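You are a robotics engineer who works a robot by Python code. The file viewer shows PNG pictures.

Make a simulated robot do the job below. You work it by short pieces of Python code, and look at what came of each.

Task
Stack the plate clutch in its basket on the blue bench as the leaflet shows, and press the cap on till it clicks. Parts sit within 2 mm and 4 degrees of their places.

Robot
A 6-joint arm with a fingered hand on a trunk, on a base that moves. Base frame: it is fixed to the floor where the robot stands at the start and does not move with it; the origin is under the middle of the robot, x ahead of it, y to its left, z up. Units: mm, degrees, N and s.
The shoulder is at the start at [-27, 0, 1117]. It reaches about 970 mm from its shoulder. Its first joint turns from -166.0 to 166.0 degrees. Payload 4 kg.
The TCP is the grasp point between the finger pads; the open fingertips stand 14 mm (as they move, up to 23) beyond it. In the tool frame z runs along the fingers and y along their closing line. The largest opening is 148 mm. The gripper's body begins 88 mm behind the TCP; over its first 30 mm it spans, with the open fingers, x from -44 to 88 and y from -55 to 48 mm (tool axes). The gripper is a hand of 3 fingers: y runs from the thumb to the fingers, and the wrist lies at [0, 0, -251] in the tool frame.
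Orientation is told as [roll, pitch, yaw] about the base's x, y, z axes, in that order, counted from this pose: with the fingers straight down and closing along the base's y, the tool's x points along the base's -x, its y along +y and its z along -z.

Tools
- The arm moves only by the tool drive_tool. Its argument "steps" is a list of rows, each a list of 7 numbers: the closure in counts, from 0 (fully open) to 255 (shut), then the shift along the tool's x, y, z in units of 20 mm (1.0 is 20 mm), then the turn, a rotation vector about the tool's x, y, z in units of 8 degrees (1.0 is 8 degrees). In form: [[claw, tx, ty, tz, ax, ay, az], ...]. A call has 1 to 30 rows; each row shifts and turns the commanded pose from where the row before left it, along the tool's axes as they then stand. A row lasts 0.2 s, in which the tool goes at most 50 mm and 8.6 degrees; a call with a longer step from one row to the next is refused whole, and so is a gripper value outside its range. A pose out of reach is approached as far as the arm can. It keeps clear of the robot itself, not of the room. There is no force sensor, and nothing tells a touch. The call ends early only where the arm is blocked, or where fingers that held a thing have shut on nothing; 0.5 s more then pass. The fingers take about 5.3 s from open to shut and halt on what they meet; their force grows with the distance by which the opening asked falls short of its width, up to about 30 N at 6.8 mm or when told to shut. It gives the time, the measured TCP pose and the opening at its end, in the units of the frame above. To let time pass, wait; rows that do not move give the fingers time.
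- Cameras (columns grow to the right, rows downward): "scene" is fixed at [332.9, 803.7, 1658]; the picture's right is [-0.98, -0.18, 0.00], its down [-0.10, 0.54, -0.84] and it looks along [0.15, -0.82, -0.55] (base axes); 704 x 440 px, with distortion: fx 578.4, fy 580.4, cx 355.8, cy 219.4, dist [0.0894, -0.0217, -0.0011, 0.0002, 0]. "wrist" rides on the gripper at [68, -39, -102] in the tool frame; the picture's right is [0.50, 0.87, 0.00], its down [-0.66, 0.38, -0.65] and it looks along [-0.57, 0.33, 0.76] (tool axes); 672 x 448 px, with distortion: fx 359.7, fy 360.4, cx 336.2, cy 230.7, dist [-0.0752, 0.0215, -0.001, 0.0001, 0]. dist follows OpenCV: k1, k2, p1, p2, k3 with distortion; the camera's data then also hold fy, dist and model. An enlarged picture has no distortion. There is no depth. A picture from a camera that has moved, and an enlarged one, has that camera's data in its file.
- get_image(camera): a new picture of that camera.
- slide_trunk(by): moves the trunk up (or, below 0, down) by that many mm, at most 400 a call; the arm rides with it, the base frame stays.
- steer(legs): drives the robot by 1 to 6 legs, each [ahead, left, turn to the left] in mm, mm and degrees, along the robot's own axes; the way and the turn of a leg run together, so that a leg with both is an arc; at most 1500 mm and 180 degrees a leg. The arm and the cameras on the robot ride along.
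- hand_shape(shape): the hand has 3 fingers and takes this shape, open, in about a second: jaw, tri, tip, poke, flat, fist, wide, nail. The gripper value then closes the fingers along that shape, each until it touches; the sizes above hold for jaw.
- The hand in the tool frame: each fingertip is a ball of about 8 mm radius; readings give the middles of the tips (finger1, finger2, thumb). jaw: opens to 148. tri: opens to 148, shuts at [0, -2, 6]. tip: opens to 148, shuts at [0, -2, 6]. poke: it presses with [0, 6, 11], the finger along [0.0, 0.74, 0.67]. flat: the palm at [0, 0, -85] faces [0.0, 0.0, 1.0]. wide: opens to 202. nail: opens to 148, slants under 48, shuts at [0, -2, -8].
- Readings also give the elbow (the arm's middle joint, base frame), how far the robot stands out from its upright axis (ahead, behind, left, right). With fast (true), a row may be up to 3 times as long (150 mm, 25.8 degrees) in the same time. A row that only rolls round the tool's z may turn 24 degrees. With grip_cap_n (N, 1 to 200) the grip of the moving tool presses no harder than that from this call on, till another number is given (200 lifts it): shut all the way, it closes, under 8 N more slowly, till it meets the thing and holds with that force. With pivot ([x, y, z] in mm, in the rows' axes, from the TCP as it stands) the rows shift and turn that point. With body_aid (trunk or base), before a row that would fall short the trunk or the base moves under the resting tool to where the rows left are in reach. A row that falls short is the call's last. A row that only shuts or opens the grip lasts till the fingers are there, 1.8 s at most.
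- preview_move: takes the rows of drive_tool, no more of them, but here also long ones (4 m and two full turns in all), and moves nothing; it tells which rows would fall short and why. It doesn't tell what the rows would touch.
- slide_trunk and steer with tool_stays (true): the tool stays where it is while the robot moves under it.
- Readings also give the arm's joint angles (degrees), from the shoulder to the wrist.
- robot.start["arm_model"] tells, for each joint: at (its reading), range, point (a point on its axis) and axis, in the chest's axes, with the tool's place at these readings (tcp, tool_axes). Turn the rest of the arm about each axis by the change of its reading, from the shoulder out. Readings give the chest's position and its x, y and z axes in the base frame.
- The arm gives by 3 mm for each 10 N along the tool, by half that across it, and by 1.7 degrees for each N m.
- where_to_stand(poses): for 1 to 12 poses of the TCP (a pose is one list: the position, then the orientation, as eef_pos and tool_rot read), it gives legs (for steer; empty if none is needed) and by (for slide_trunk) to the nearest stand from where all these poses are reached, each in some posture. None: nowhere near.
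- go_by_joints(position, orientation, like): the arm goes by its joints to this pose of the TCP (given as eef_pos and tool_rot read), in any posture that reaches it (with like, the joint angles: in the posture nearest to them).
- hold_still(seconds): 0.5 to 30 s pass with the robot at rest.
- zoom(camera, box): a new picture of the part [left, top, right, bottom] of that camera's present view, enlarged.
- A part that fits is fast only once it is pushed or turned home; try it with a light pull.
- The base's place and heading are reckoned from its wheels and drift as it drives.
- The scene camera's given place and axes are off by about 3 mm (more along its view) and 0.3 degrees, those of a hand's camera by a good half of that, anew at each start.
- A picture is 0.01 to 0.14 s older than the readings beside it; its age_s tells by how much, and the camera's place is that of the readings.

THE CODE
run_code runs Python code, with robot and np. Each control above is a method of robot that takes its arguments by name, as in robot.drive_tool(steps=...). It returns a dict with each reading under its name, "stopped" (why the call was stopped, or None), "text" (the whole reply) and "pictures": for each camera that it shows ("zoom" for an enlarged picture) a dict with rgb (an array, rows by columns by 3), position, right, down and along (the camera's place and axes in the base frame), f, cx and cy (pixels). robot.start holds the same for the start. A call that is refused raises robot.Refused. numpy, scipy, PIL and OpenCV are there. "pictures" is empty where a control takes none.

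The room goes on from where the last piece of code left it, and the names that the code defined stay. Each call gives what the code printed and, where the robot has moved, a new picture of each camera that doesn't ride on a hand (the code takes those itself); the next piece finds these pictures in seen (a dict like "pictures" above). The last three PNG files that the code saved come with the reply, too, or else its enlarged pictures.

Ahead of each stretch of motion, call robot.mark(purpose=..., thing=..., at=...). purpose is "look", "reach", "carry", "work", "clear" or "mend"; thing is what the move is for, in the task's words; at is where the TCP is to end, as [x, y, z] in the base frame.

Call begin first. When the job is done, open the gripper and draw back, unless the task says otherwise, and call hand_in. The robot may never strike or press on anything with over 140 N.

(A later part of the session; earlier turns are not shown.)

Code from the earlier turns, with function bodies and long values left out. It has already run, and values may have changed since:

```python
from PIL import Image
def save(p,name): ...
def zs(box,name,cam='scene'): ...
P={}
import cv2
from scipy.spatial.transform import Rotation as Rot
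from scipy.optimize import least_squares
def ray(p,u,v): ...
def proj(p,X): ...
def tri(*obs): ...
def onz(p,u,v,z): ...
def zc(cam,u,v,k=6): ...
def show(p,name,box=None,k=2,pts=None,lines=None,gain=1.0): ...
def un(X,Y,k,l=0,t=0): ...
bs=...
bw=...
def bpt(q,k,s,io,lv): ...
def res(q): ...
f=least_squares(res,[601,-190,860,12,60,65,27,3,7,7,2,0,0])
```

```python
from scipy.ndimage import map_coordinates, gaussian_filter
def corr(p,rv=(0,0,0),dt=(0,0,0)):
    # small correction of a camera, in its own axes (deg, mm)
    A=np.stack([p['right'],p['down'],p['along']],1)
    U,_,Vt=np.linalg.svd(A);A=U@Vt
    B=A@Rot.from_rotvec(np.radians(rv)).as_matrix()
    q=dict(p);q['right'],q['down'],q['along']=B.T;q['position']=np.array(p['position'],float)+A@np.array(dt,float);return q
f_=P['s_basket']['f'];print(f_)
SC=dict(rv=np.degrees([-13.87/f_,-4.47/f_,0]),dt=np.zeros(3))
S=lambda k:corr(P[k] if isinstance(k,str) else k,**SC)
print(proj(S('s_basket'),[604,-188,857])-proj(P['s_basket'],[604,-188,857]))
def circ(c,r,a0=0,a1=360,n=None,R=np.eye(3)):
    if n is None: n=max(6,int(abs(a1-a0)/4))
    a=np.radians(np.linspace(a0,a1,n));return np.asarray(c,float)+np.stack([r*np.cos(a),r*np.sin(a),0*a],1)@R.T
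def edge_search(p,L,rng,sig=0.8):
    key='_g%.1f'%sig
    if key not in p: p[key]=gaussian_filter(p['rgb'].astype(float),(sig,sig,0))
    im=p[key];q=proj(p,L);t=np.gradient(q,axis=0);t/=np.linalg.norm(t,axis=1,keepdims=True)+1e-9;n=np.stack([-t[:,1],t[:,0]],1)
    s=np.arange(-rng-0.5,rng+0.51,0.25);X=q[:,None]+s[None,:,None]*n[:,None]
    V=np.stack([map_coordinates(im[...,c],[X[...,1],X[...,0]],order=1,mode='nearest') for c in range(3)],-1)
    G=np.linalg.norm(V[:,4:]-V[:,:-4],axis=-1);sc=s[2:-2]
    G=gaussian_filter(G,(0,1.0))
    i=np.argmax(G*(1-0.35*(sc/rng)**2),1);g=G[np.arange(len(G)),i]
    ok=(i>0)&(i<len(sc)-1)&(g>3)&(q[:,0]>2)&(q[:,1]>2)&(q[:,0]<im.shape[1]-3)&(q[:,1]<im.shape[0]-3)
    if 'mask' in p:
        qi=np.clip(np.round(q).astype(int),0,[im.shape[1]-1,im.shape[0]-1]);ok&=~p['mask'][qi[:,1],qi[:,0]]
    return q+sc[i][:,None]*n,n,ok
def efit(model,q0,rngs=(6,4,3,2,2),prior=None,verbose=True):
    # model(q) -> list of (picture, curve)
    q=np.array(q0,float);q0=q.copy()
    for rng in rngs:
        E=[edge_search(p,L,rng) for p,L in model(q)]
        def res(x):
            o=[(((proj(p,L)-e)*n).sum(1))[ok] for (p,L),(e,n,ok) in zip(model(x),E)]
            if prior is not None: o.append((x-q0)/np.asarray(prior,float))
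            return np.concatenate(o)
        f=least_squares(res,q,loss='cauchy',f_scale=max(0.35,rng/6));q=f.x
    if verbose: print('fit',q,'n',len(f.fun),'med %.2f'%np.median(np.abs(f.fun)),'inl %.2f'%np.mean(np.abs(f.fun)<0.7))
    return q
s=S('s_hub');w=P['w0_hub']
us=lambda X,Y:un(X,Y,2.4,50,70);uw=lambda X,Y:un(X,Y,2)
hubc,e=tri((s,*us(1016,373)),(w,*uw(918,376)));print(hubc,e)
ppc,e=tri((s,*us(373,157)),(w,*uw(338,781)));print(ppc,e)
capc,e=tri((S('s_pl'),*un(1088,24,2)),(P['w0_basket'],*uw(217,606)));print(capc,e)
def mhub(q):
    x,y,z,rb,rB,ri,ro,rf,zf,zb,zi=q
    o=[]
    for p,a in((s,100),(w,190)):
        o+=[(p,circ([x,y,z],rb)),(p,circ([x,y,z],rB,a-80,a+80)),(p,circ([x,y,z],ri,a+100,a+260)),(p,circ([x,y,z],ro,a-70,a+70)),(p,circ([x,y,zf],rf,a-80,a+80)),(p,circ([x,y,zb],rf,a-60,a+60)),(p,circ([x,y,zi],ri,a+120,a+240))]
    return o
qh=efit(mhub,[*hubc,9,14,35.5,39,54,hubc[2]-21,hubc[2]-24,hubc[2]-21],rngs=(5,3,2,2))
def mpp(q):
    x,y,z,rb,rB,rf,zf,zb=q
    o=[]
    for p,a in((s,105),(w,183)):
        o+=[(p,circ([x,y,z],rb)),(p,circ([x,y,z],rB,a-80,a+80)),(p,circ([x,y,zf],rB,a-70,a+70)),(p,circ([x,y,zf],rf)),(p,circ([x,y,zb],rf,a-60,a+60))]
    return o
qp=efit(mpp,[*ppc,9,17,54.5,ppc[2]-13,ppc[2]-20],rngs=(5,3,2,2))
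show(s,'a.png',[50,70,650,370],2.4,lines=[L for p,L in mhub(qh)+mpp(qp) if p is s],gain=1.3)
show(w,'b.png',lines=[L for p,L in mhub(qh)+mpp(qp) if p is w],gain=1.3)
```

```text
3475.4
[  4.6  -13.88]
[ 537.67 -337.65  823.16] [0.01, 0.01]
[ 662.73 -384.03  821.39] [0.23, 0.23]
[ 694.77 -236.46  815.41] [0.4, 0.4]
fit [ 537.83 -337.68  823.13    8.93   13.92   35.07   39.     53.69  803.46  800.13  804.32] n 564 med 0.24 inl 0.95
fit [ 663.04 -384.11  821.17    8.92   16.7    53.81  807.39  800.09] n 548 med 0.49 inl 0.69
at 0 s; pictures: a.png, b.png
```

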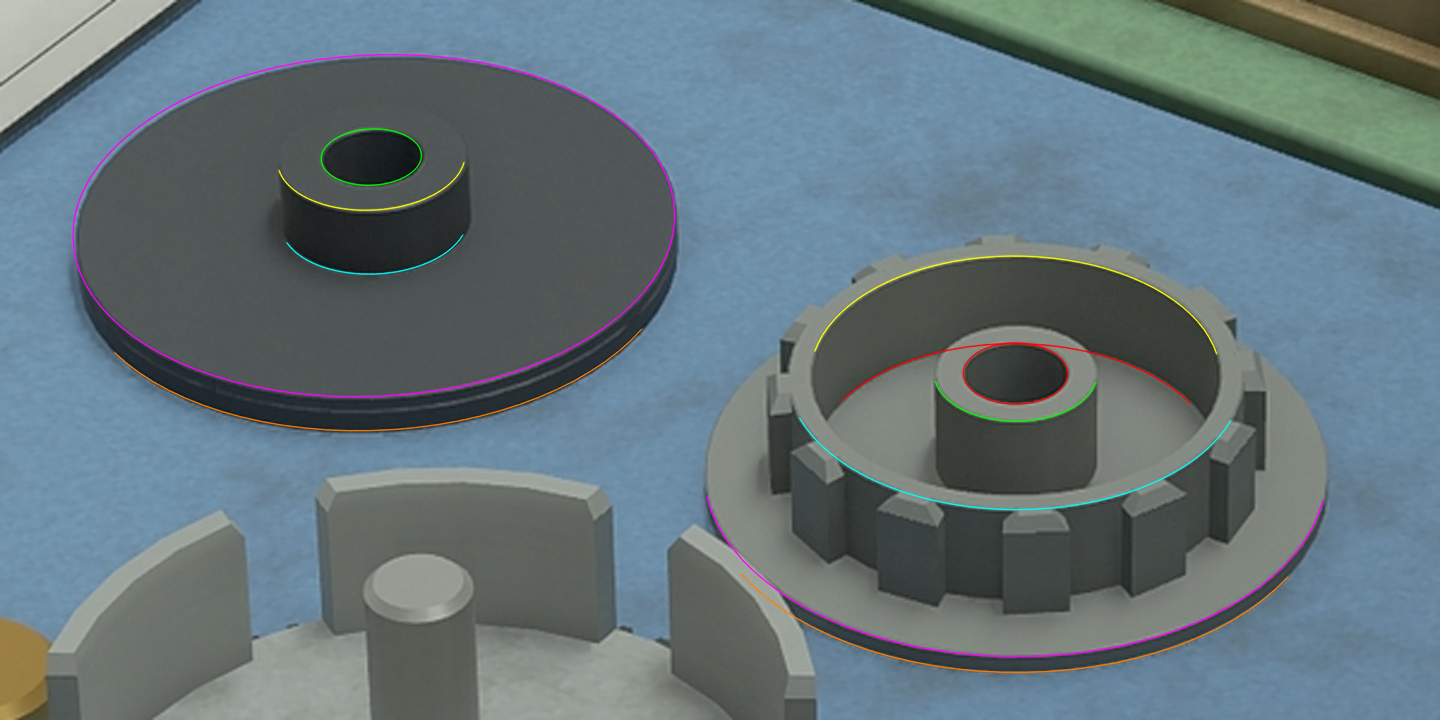

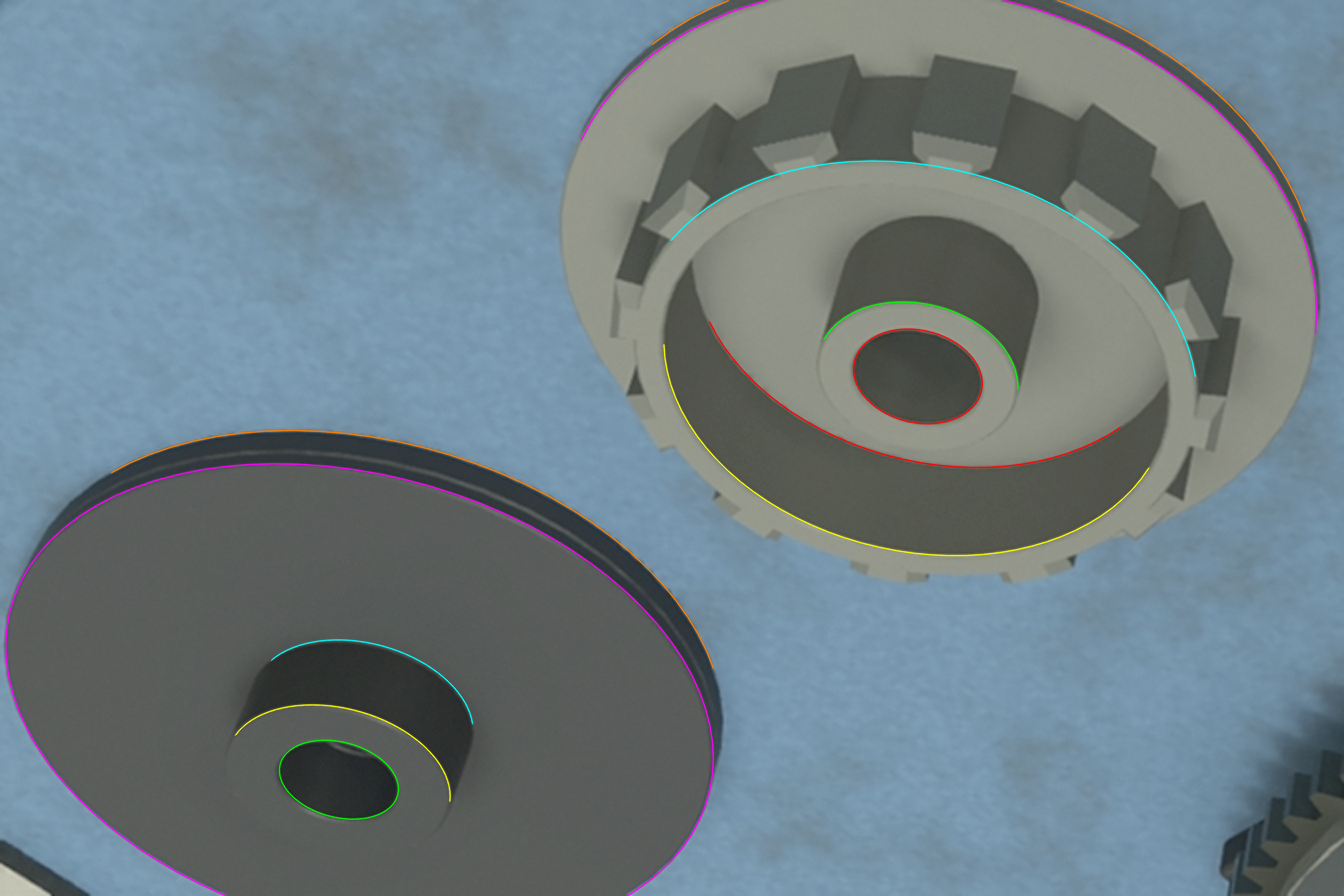

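```python
sb=S('s_basket');wb=P['w0_basket'];sp=S('s_pl');wp=P['w0_pl']
def sil(p,c,r,z0,z1,n=12):
    c=np.asarray(c,float)[:2];d=p['position'][:2]-c;D=np.linalg.norm(d);a=np.arctan2(d[1],d[0]);b=np.arccos(r/D)
    return [np.stack([np.full(n,c[0]+r*np.cos(a+k*b)),np.full(n,c[1]+r*np.sin(a+k*b)),np.linspace(z0,z1,n)],1) for k in(1,-1)]
def az(p,c): d=p['position'][:2]-np.asarray(c)[:2];return np.degrees(np.arctan2(d[1],d[0]))
st,e=tri((sb,*un(659,285,3,130,20)),(wb,*uw(697,735)));print(st,e)
def msh(q):
    x,y,z,rt,r,zc_,zf=q;o=[]
    for p in(sb,wb):
        a=az(p,st)
        o+=[(p,circ([x,y,z],rt,a+130,a+230)),(p,circ([x,y,z],rt,a-50,a+50)),(p,circ([x,y,zc_],r,a-70,a+70)),(p,circ([x,y,zf],r,a-70,a+70))]+[(p,L) for L in sil(p,[x,y],r,835,865)]
    return o
qs=efit(msh,[*st,6.8,8.4,st[2]-2,829.8],rngs=(3,2,2))
def mcap(q):
    x,y,z,rt,r,zc_,zf=q;o=[]
    for p in(sb,wb):
        a=az(p,capc)
        o+=[(p,circ([x,y,z],rt,a+130,a+230)),(p,circ([x,y,z],rt,a-50,a+50)),(p,circ([x,y,zc_],r,a-60,a+50)),(p,circ([x,y,zf],r,a-60,a+50))]
    return o
qc=efit(mcap,[*capc,12.5,14.2,capc[2]-2,800],rngs=(4,3,2,2))
show(wb,'a.png',lines=[L for p,L in msh(qs)+mcap(qc) if p is wb],gain=1.3)
# splines
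for X,Y in [(935,55),(1017,70),(778,70),(854,54),(1093,104),(1156,148)]:
    v=onz(w,*uw(X,Y),804)-qh[:3];print('spline foot',np.hypot(*v[:2]).round(2),np.degrees(np.arctan2(v[1],v[0])).round(1))
# rack
print('rack',tri((sp,*uw(1369,543)),(wp,*uw(698,101))))
zr=839
for n,XY in dict(farL=(13,526),nearR=(1369,543),s1=(110,540),s2=(226,600),s3=(343,661),s4=(463,726),s5=(588,792),s6=(716,859),s7R=(1268,531)).items(): print(n,onz(sp,*uw(*XY),zr))
for n,XY in dict(nearL=(1123,475),s7R=(632,164),s7L=(1012,490)).items(): print(n,onz(wp,*uw(*XY),zr))
```

```text
[ 604.26 -188.12  880.68] [0.04, 0.04]
fit [ 604.2  -188.16  880.83    6.95    8.42  879.21  829.57] n 281 med 0.01 inl 1.00
fit [ 694.61 -236.33  815.32   12.84   14.47  812.91  799.27] n 198 med 0.23 inl 1.00
spline foot 42.53 -157.5
spline foot 42.84 -172.6
spline foot 42.88 -127.4
spline foot 42.71 -142.5
spline foot 42.58 172.1
spline foot 42.64 157.2
rack (array([583.29, -56.93, 839.07]), [0.17, 0.17])
farL [848.36 -12.43 839.  ]
nearR [583.47 -57.15 839.  ]
s1 [827.81 -12.17 839.  ]
s2 [798.5   -0.28 839.  ]
s3 [769.58  11.55 839.  ]
s4 [740.39  24.01 839.  ]
s5 [710.92  36.23 839.  ]
s6 [681.55  48.3  839.  ]
s7R [603.93 -56.83 839.  ]
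nearL [637.71  74.9  839.  ]
s7R [603.23 -56.69 839.  ]
s7L [652.    60.25 839.  ]
at 0 s; pictures: a.png
```

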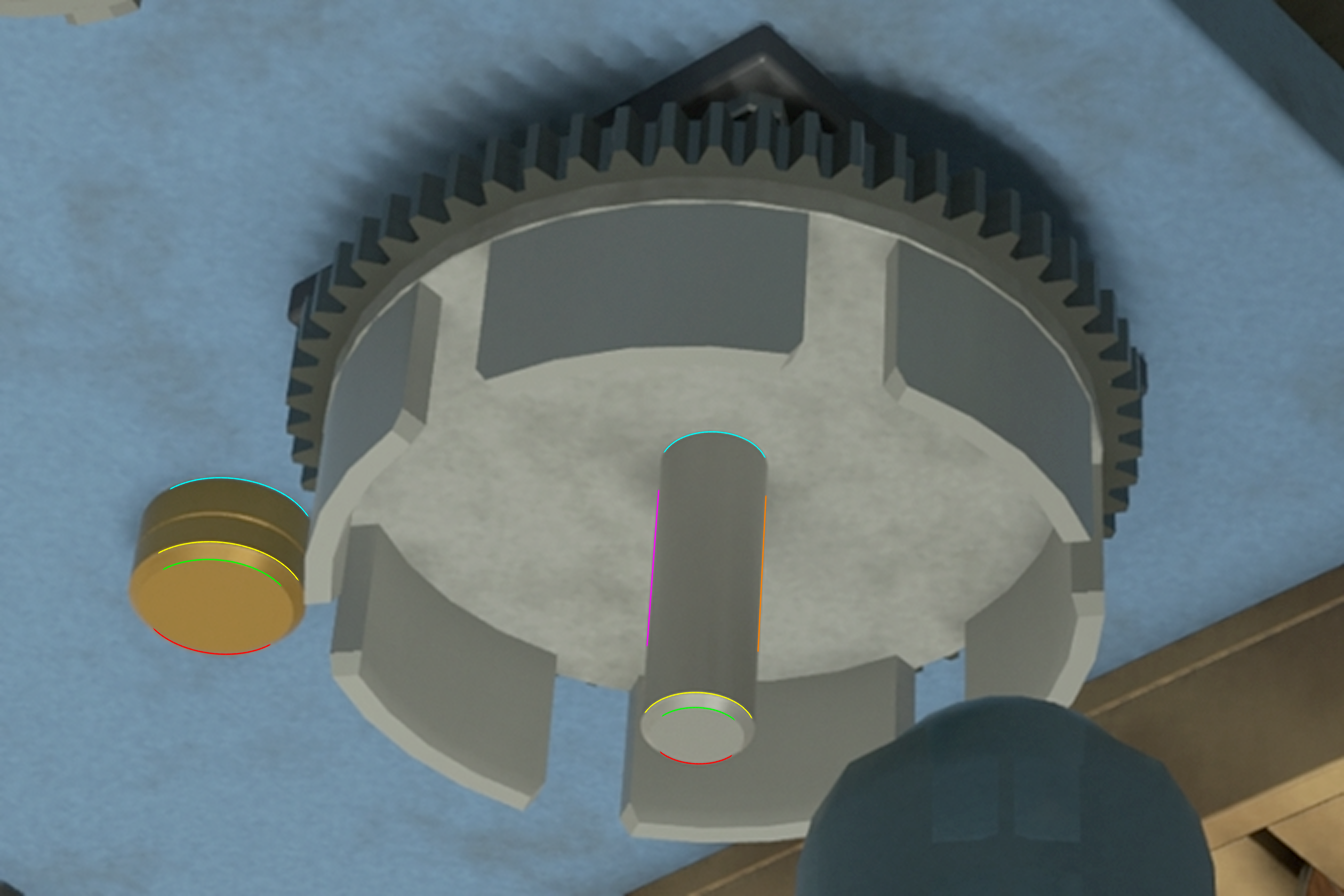

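```python
aB=np.radians(-22.5);U=np.array([np.cos(aB),np.sin(aB),0]);V=np.array([-np.sin(aB),np.cos(aB),0]);Z=np.array([0,0,1.])
slot0=np.array([627.7,1.8,0])
def onpl(p,u,v,c,n):
    o,d=ray(p,u,v);return o+d*((c-o)@n)/(d@n)
# nearest friction plate, front face
c=slot0-1.5*U
for n,XY in dict(tabTR1=(1122,329),tabTR2=(1162,322),tabTR0=(1112,363),tabTR3=(1156,352),tabL1=(846,800),tabL2=(851,850),tabTL1=(950,481),tabTL2=(921,551),tabR1=(1256,423),tabR2=(1258,469),in1=(1140,405),in2=(908,760),in3=(1209,520),in4=(985,500),out1=(1240,520),out2=(875,700),out3=(1030,407)).items():
    X=onpl(sp,*uw(*XY),c,U)-slot0;print(n,(X@V).round(1),X[2].round(1))
c=slot0+6*31.7*U-1*U
for n,XY in dict(out1=(400,31),out2=(126,400),out3=(200,160),out4=(160,493),in1=(350,80),in2=(165,330),in3=(205,225),t1=(378,90),t2=(400,94),t3=(302,118),t4=(326,105),t5=(253,166),t6=(235,190),t7=(177,362),t8=(177,386)).items():
    X=onpl(sp,*uw(*XY),c,U)-slot0;print(n,(X@V).round(1),X[2].round(1))
```

```text
tabTR1 -22.9 921.0
tabTR2 -34.3 914.6
tabTR0 -19.4 915.3
tabTR3 -31.9 908.9
tabL1 61.6 870.7
tabL2 61.9 858.4
tabTL1 26.5 920.7
tabTL2 35.7 911.0
tabR1 -59.5 871.0
tabR2 -59.1 859.3
in1 -26.2 900.0
in2 44.9 866.9
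in3 -43.5 858.0
in4 18.0 909.7
out1 -52.7 851.0
out2 51.5 887.1
out3 3.8 921.6
out1 -28.2 906.5
out2 54.2 868.9
out3 26.2 910.0
out4 50.7 842.0
in1 -13.6 903.6
in2 42.0 878.0
in3 27.9 894.9
t1 -20.2 896.7
t2 -25.6 892.1
t3 -0.1 902.9
t4 -6.5 901.9
t5 13.9 900.2
t6 19.2 897.8
t7 40.6 868.8
t8 41.7 863.4
at 0 s; pictures: none, as the robot has not moved
```

```python
def seg(a,b,n=6,m=0.15):
    t=np.linspace(m,1-m,n)[:,None];return np.asarray(a)*(1-t)+np.asarray(b)*t
# ring frame in rack: ex=-V (right as seen from the robot), ey=up, ez=-U (towards the robot)
def rackframe(lean=0,yaw=0):
    return Rot.from_rotvec(np.radians(yaw)*Z).as_matrix()@Rot.from_rotvec(np.radians(lean)*V).as_matrix()@np.stack([-V,Z,-U],1)
def lug(c,R,a,r0,r1,w,dz=0):
    a=np.radians(a);e=R@[np.cos(a),np.sin(a),0];t=R@[-np.sin(a),np.cos(a),0];c=c+dz*R[:,2]
    return [c+r0*e-w*t,c+r1*e-w*t,c+r1*e+w*t,c+r0*e+w*t]
def ringlines(c,R,phi,kind,D):
    ro,ri,rt,w,th=D;L=[]
    for dz in(th/2,-th/2):
        L.append(circ(c+dz*R[:,2],ro,R=R));L.append(circ(c+dz*R[:,2],ri,R=R))
    N=6 if kind=='f' else 12
    for k in range(N):
        r0=np.sqrt((ro if kind=='f' else ri)**2-w*w)
        L.append(np.array(lug(c,R,phi+360/N*k,r0,rt,w,th/2)))
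    return L
DF=[54.5,44,61.5,6.3,3.0];DS=[54,43.5,39.8,3.3,1.6]
L=ringlines(slot0+[0,0,866]+1*V,rackframe(),-1,'f',DF)+ringlines(slot0+6*31.7*U+[0,0,861],rackframe(),-5,'s',DS)
show(sp,'a.png',lines=L,gain=1.3);show(wp,'b.png',lines=L,gain=1.3)
```

```text
at 0 s; pictures: a.png, b.png
```

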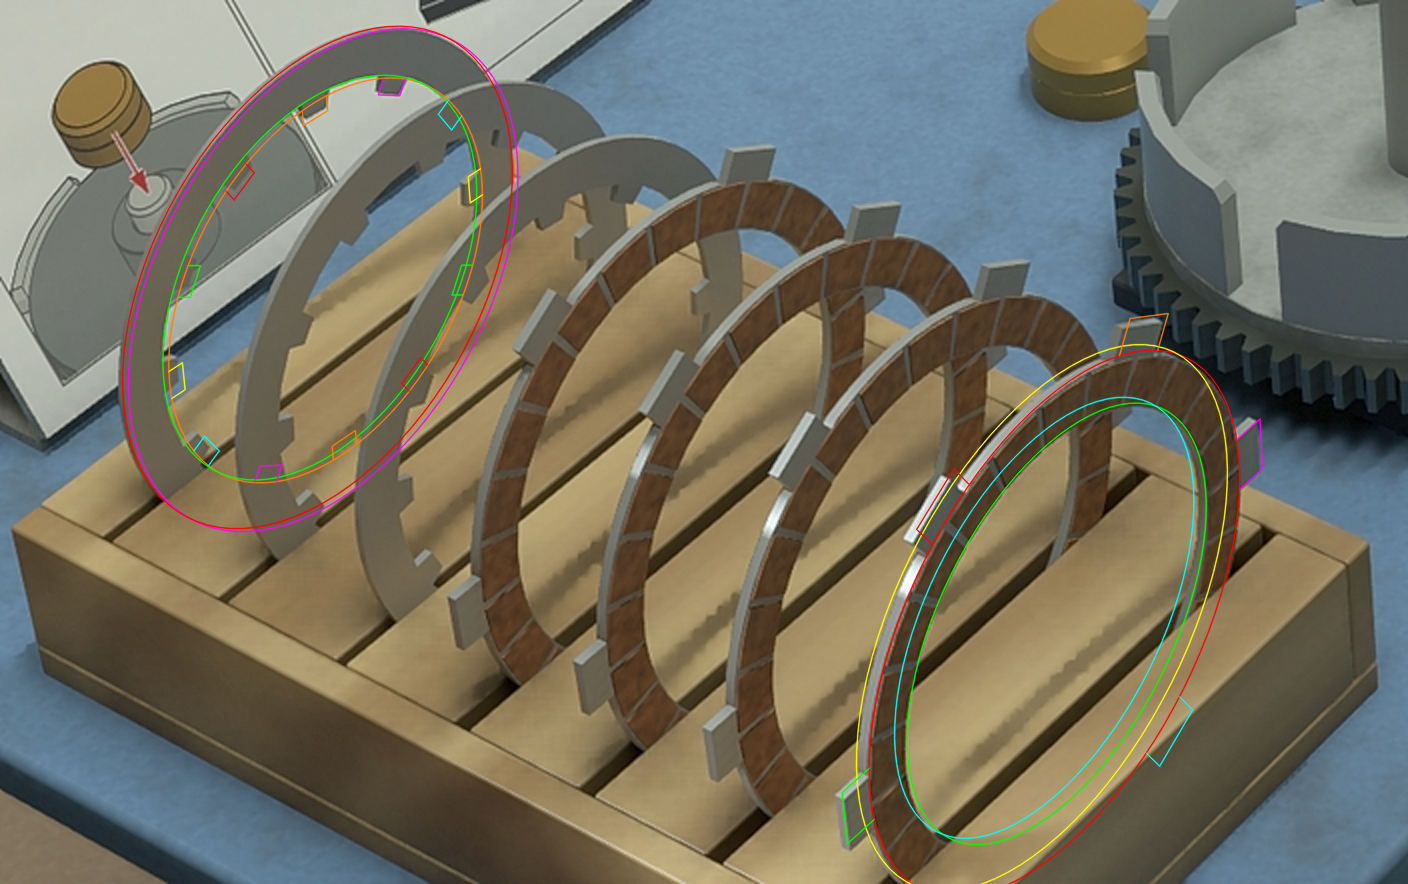

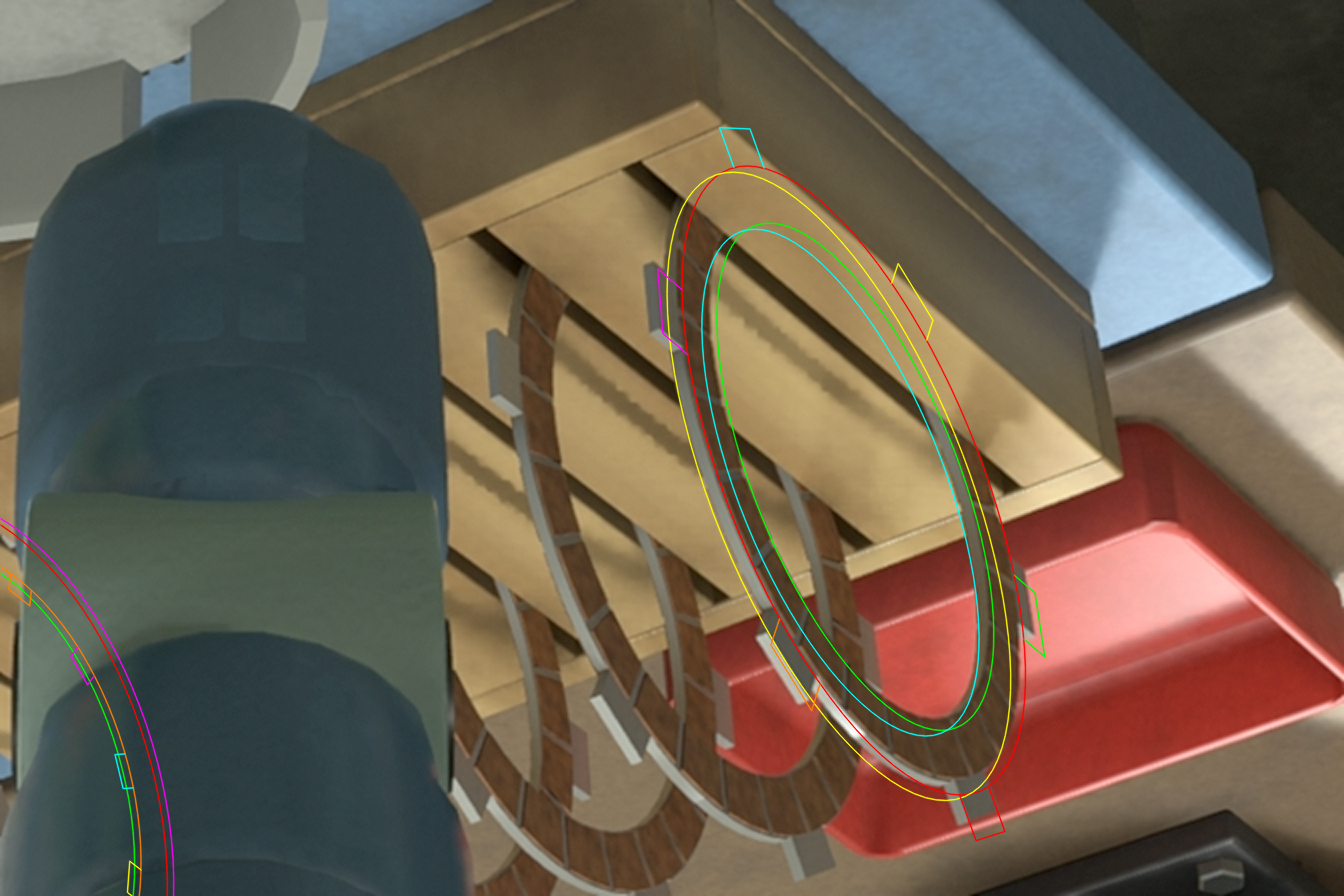

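```python
def runs(m,minn=3):
    o=[];i=0
    while i<len(m):
        if m[i]:
            j=i
            while j<len(m) and m[j]: j+=1
            if j-i>=minn:o.append((i,j))
            i=j
        else:i+=1
    return o
def ring_edges(kind,D,step=3.0):
    # edges in ring frame (lug 0 on +x): list of (points, normalA, normalB)
    ro,ri,rt,w,th=D;E=[];N=6 if kind=='f' else 12;pt=360/N
    for s in(1,-1):
        z=np.array([0,0,s*th/2]);nz=np.array([0,0,s*1.])
        for r,sg,has in((ro,1,kind=='f'),(ri,-1,kind=='s')):
            if has:
                g=8.5 if kind=='f' else 6.5
                cs=[circ(z,r,pt*k+g,pt*(k+1)-g,n=int((pt-2*g)/step)+1) for k in range(N)]
            else: cs=[circ(z,r,0,360-step,n=int(360/step))]
            for c in cs: E.append((c,np.tile(nz,(len(c),1)),sg*(c-z)/r))
        for k in range(N):
            r0=np.sqrt((ro if kind=='f' else ri)**2-w*w);a=np.radians(pt*k);e=np.array([np.cos(a),np.sin(a),0]);t=np.array([-np.sin(a),np.cos(a),0])
            q=lug(z,np.eye(3),pt*k,r0,rt,w)
            for (A,B,nn,n_) in((q[0],q[1],-t,5),(q[1],q[2],e if kind=='f' else -e,5),(q[2],q[3],t,5)):
                c=seg(A,B,n_,0.2);E.append((c,np.tile(nz,(n_,1)),np.tile(nn,(n_,1))))
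    return E
def ring_vis(p,c,R,kind,D,keep=None,silonly=False):
    o=[];cam=R.T@(p['position']-c)
    for i,(L,a,b) in enumerate(ring_edges(kind,D)):
        d=cam-L;A=((d*a).sum(1)>0);B=((d*b).sum(1)>0);m=(A^B) if silonly else (A|B)
        if keep is not None: m&=keep(p,L@R.T+c)
        o+=[(i,j,k) for j,k in runs(m)]
    return o
def ring_curves(p,c,R,kind,D,vis):
    E=ring_edges(kind,D);return [(p,E[i][0][j:k]@R.T+c) for i,j,k in vis]
Rz=lambda a:Rot.from_euler('z',a,degrees=True).as_matrix()
Rx=lambda a:Rot.from_euler('x',a,degrees=True).as_matrix()
Ry=lambda a:Rot.from_euler('y',a,degrees=True).as_matrix()
def rackpose(i,q):
    du,dv,z,lean,phi=q[:5];return slot0+(31.7*i+du)*U+dv*V+z*Z,rackframe(lean)@Rz(phi)
def keepf(i):
    def k(p,X):
        m=X[:,2]>841
        for j in range(i):
            c=slot0+31.7*j*U+Z*(864 if j<4 else 860);d=X-p['position'];Y=p['position']+d*(((c-p['position'])@U)/(d@U))[:,None]
            r=np.linalg.norm(Y-c,axis=1);m&=~((r>(41 if j<4 else 37))&(r<(59 if j<4 else 57)))
        return m
    return k
q0=[0.5,1,864.5,0,0,54,44,61,6.3,3.0]
vis=[(p,ring_vis(p,*rackpose(0,q0),'f',q0[5:],keepf(0))) for p in(sp,wp)]
mf=lambda q:sum([ring_curves(p,*rackpose(0,q),'f',q[5:],v) for p,v in vis],[])
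qf=efit(mf,q0,rngs=(3,2,1.5,1.5))
show(wp,'b.png',lines=[L for p,L in mf(qf) if p is wp],gain=1.3)
show(sp,'a.png',lines=[L for p,L in mf(qf) if p is sp],gain=1.3)
```

```text
fit [  0.27   0.49 863.63   0.23   0.11  54.77  44.41  60.98   6.41   2.35] n 580 med 0.27 inl 0.83
at 0 s; pictures: b.png, a.png
```

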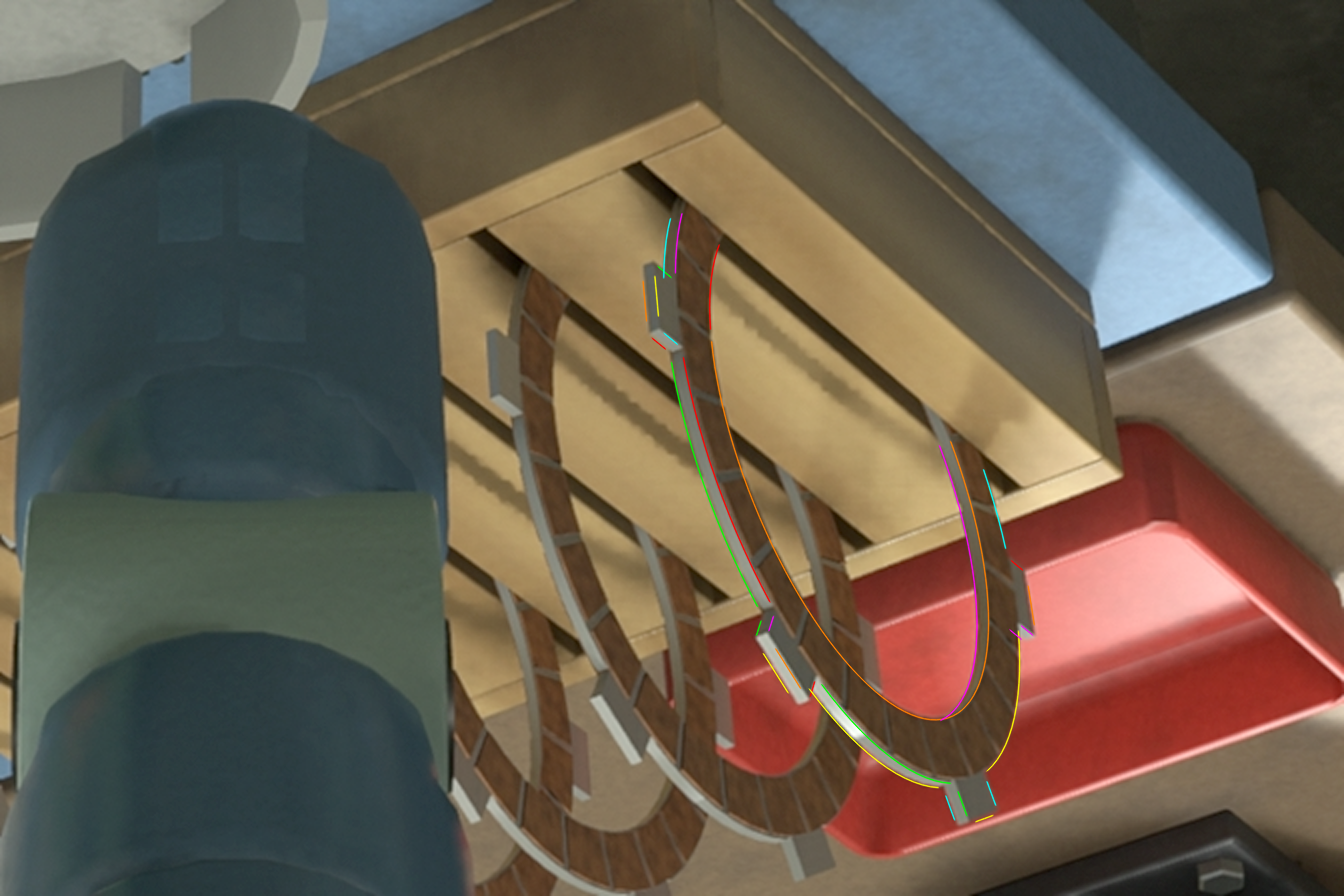

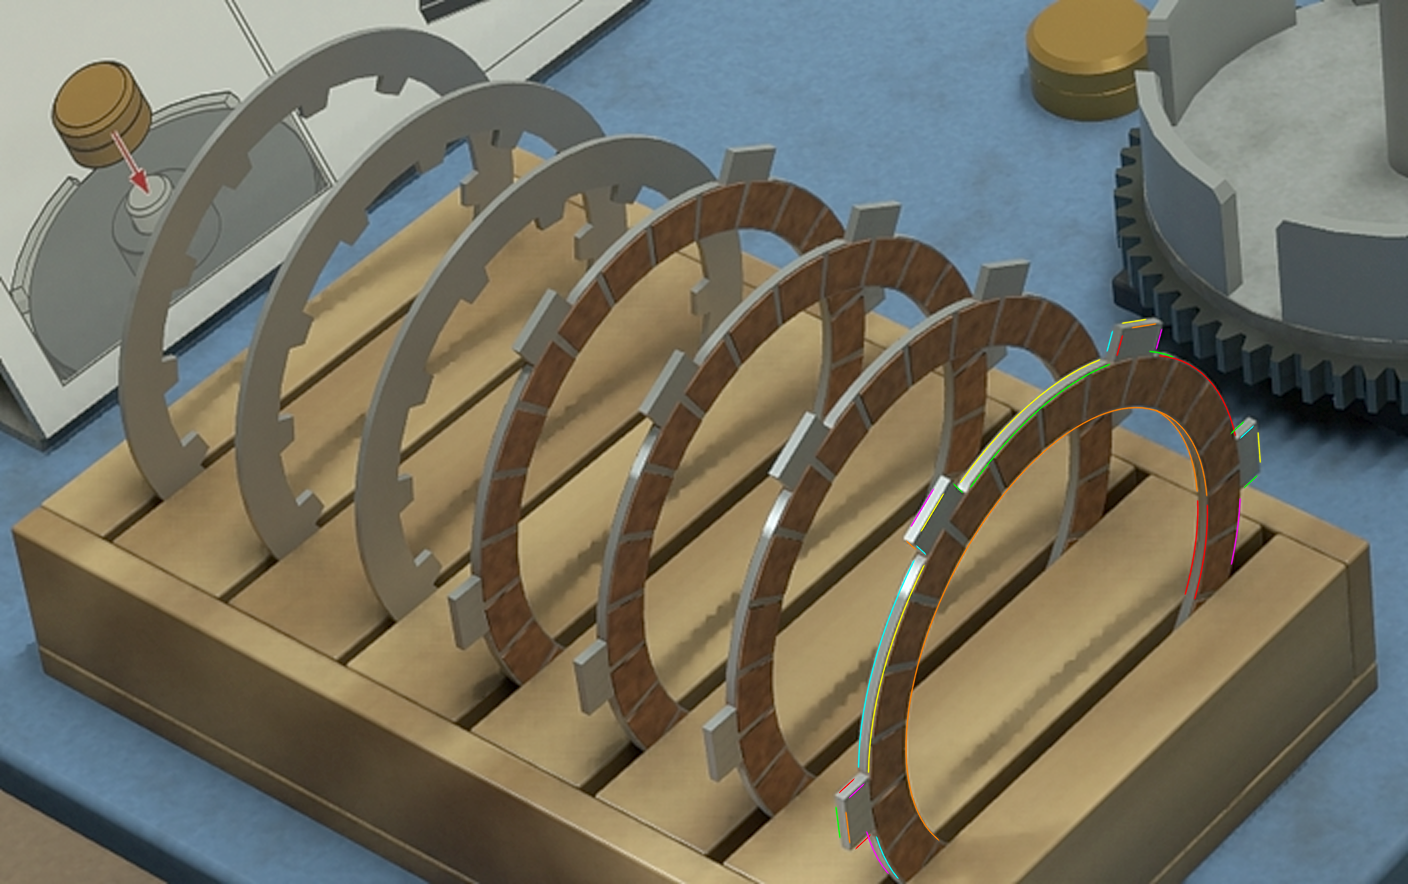

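```python
DF=[54.8,44.4,61.0,6.4,2.6]
RP={0:qf[:5]};LL=[]
for i in(1,2,3):
    q0=[0.3,0.5,863.6,0,0]
    vis=[(p,ring_vis(p,*rackpose(i,q0),'f',DF,keepf(i))) for p in((sp,wp) if i==1 else (sp,))]
    mf=lambda q:sum([ring_curves(p,*rackpose(i,q),'f',DF,v) for p,v in vis],[])
    RP[i]=efit(mf,q0,rngs=(3,2,1.5,1.5),prior=[.3,1,.3,1,5]);LL+=[L for p,L in mf(RP[i]) if p is sp]
for i,ph in((4,-3),(5,0),(6,-6)):
    q0=[0.3,0.3,860,0,ph,54.5,43.5,39.8,3.6,1.6]
    vis=[(p,ring_vis(p,*rackpose(i,q0),'s',q0[5:],keepf(i))) for p in(sp,)]
    mf=lambda q:sum([ring_curves(p,*rackpose(i,q),'s',q[5:],v) for p,v in vis],[])
    RP[i]=efit(mf,q0,rngs=(4,3,2,1.5,1.5),prior=[.1,2,2,1,10,2,2,2,2,1]);LL+=[L for p,L in mf(RP[i]) if p is sp]
show(sp,'a.png',[40,0,500,400],3,lines=LL,gain=1.3)
```

```text
fit [  0.54   0.39 863.4    0.27   0.06] n 516 med 0.27 inl 0.81
fit [  0.63   0.43 863.57   0.44   0.08] n 261 med 0.25 inl 0.84
fit [  0.67   0.49 863.59   0.38   0.13] n 256 med 0.25 inl 0.89
fit [  0.3    0.15 860.42   0.28  -4.28  53.96  44.05  40.07   5.74   0.01] n 236 med 0.15 inl 0.87
fit [  0.3    0.14 860.59   0.33   1.91  53.79  43.92  38.35   3.53  -0.  ] n 214 med 0.24 inl 0.81
fit [  0.3    0.27 860.81   0.13  -6.29  53.82  43.91  39.89   4.09   0.  ] n 256 med 0.04 inl 0.94
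at 0 s; pictures: a.png
```

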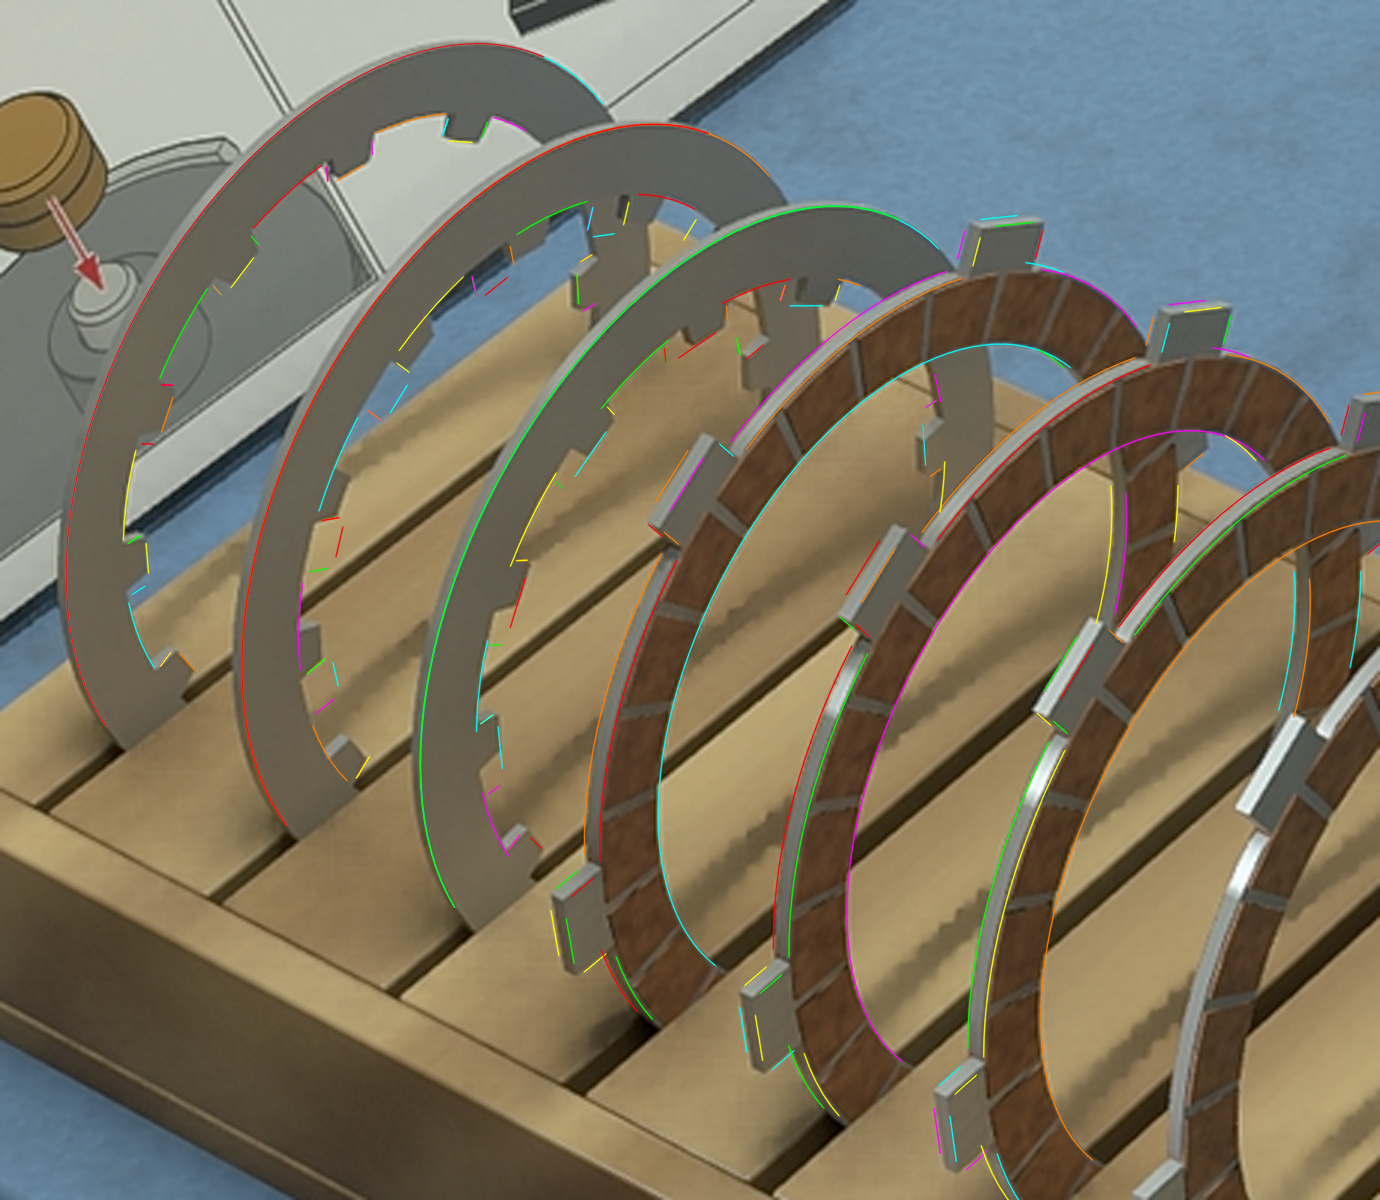

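```python
LL=[]
for i,ph in((4,-7),(5,-9),(6,-7)):
    q0=[0.8,0.3,860.3,0.3,ph,54.5,43.8,39.8,3.5,2]
    vis=[(p,ring_vis(p,*rackpose(i,q0),'s',q0[5:],keepf(i),True)) for p in(sp,)]
    mf=lambda q:sum([ring_curves(p,*rackpose(i,q),'s',q[5:],v) for p,v in vis],[])
    RP[i]=efit(mf,q0,rngs=(3,2,1.5,1.5),prior=[.1,2,2,1,10,2,2,2,2,.3]);LL+=[L for p,L in mf(RP[i]) if p is sp]
show(sp,'a.png',[40,0,500,400],3,lines=LL,gain=1.3)
zs([480,0,620,140],'b.png')
r=robot.get_image(camera='wrist');show(r['pictures']['wrist'],'c.png',gain=1.3)
```

```text
fit [  0.8    0.33 860.85   0.37  -7.53  53.84  43.96  39.98   3.28   1.67] n 198 med 0.07 inl 0.91
fit [  0.8    0.39 860.94   0.28  -7.41  53.76  44.01  40.04   3.17   1.85] n 195 med 0.15 inl 0.91
fit [  0.8    0.45 860.88   0.32  -7.39  53.74  44.01  40.04   3.18   1.84] n 195 med 0.11 inl 0.96
at 0 s; pictures: a.png, b.png, c.png
```

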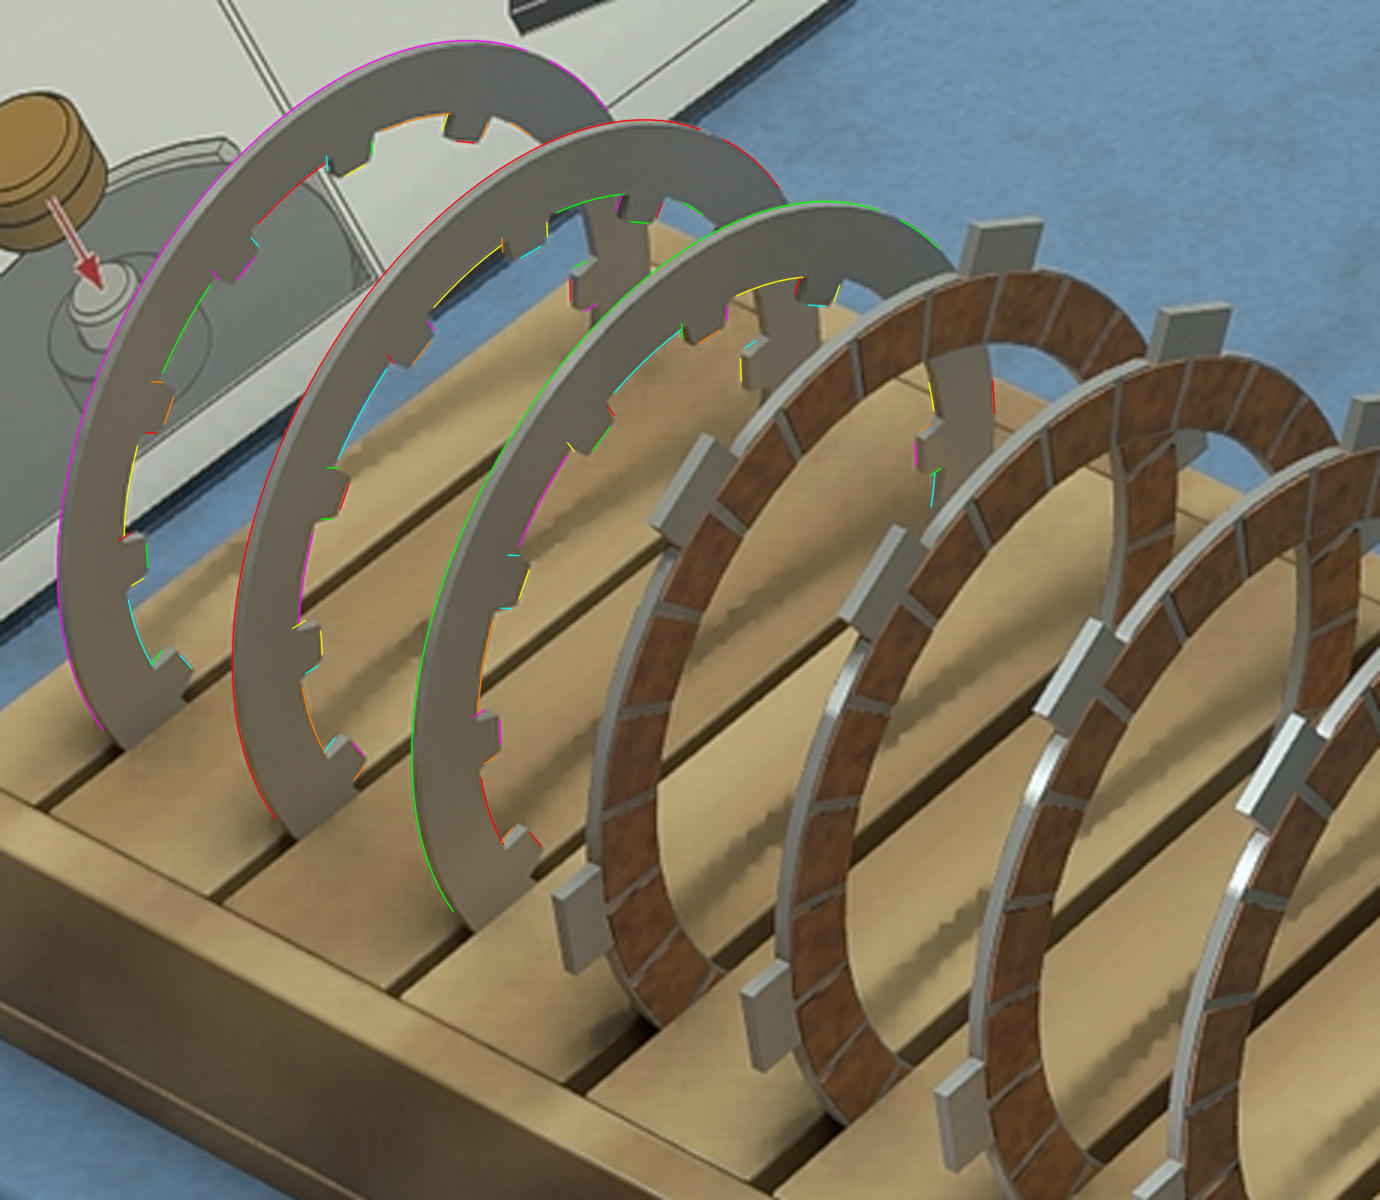

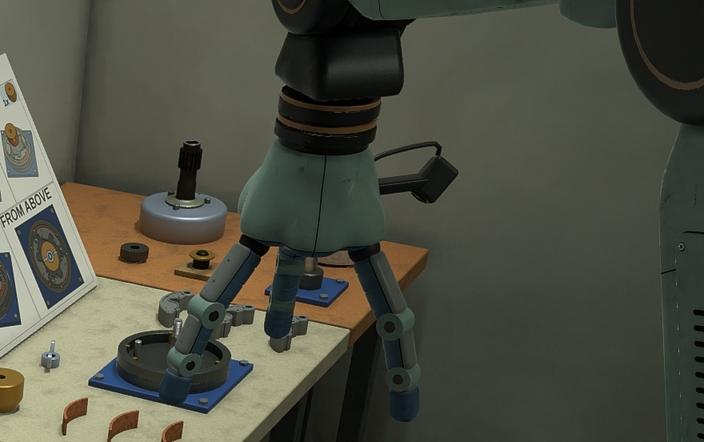

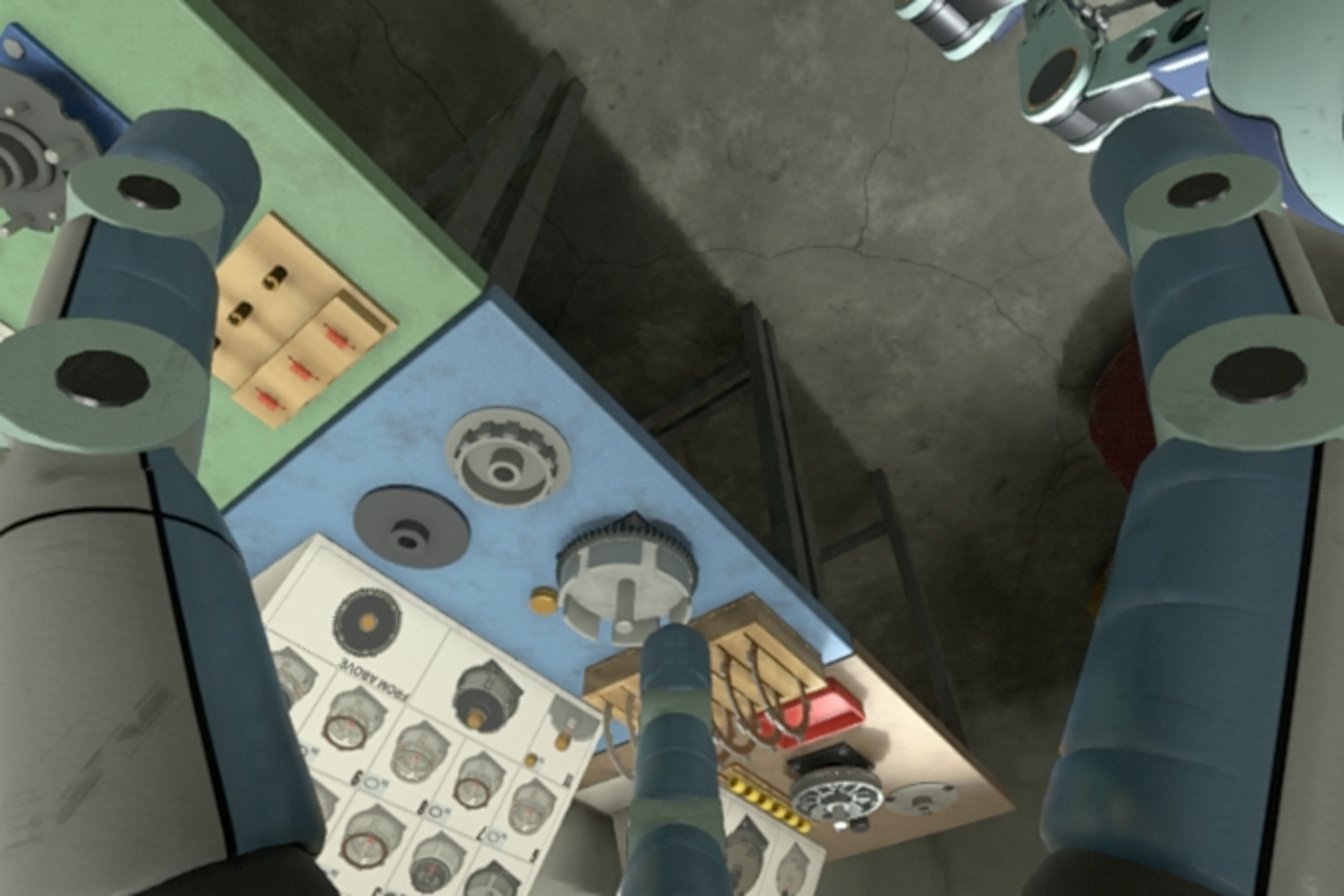

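```python
DS=[53.9,44.0,40.0,3.25,1.8]
def undist(p):
    if 'dist' not in p: return p
    K=np.array([[p['f'],0,p['cx']],[0,p['fy'],p['cy']],[0,0,1]]);K2=K.copy();K2[1,1]=p['f']
    q={k:v for k,v in p.items() if k not in('dist','fy','model')};q['rgb']=cv2.undistort(p['rgb'],K,np.array(p['dist']),None,K2);return q
def udp(p,u,v):
    K=np.array([[p['f'],0,p['cx']],[0,p['fy'],p['cy']],[0,0,1]])
    x=cv2.undistortPoints(np.array([[[u,v]]],float),K,np.array(p['dist']))[0,0];return p['cx']+p['f']*x[0],p['cy']+p['f']*x[1]
s0=robot.start['pictures']['scene'];w0=robot.get_image(camera='wrist')['pictures']['wrist']
uv=lambda X:np.array([X@U,X@V,X[2]]).round(0)
for n,q in dict(leafL=(186,302),leafR=(293,222),benchNL=(275,387),benchNR=(416,240),benchFL=(103,288)).items(): print(n,uv(onz(S(s0),*udp(s0,*q),800)))
print('leafR w',uv(onz(w0,*udp(w0,158.5,266.5),800)),'leafL w',uv(onz(w0,*udp(w0,301,357),800)))
for n,X in dict(basket=qs[:3],hub=qh[:3],pp=qp[:3],cap=qc[:3],p0=rackpose(0,RP[0])[0],p6=rackpose(6,RP[6])[0]).items(): print(n,uv(X))
A=onz(S(s0),*udp(s0,186,302),800);B=onz(S(s0),*udp(s0,293,222),800);n=(B-A)/np.linalg.norm(B-A)
print('leaf top L',uv(onpl(S(s0),*udp(s0,114,180),A,n)),'R',uv(onpl(S(s0),*udp(s0,252,113),B,n)))
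print('red floor',onz(w0,*udp(w0,546,205),0),onz(w0,*udp(w0,546,205),300))
for n,q in dict(leg1=(279,27),leg2=(376,153),leg3=(437,236)).items(): print(n,uv(onz(w0,*udp(w0,*q),0)))
zs([430,0,672,330],'a.png','wrist')
zs([450,200,704,440],'b.png')
p=zc('scene',182,188);show(p,'c.png',[230,110,480,340],5,gain=1.4)
```

```text
leafL [844. 262. 800.]
leafR [ 845. -114.  800.]
benchNL [528. 338. 800.]
benchNR [ 530. -221.  800.]
benchFL [1035.  329.  800.]
leafR w [ 843. -151.  800.] leafL w [842. 259. 800.]
basket [630.  57. 881.]
hub [ 626. -106.  823.]
pp [ 760. -101.  821.]
cap [732.  47. 815.]
p0 [580. 242. 864.]
p6 [770. 242. 861.]
leaf top L [ 991.  263. 1061.] R [ 950. -114. 1084.]
red floor [472.49 869.93   0.  ] [389.99 565.3  300.  ]
leg1 [ 566. -254.    0.]
leg2 [572. 308.   0.]
leg3 [583. 849.   0.]
at 0 s; pictures: a.png, b.png, c.png
```

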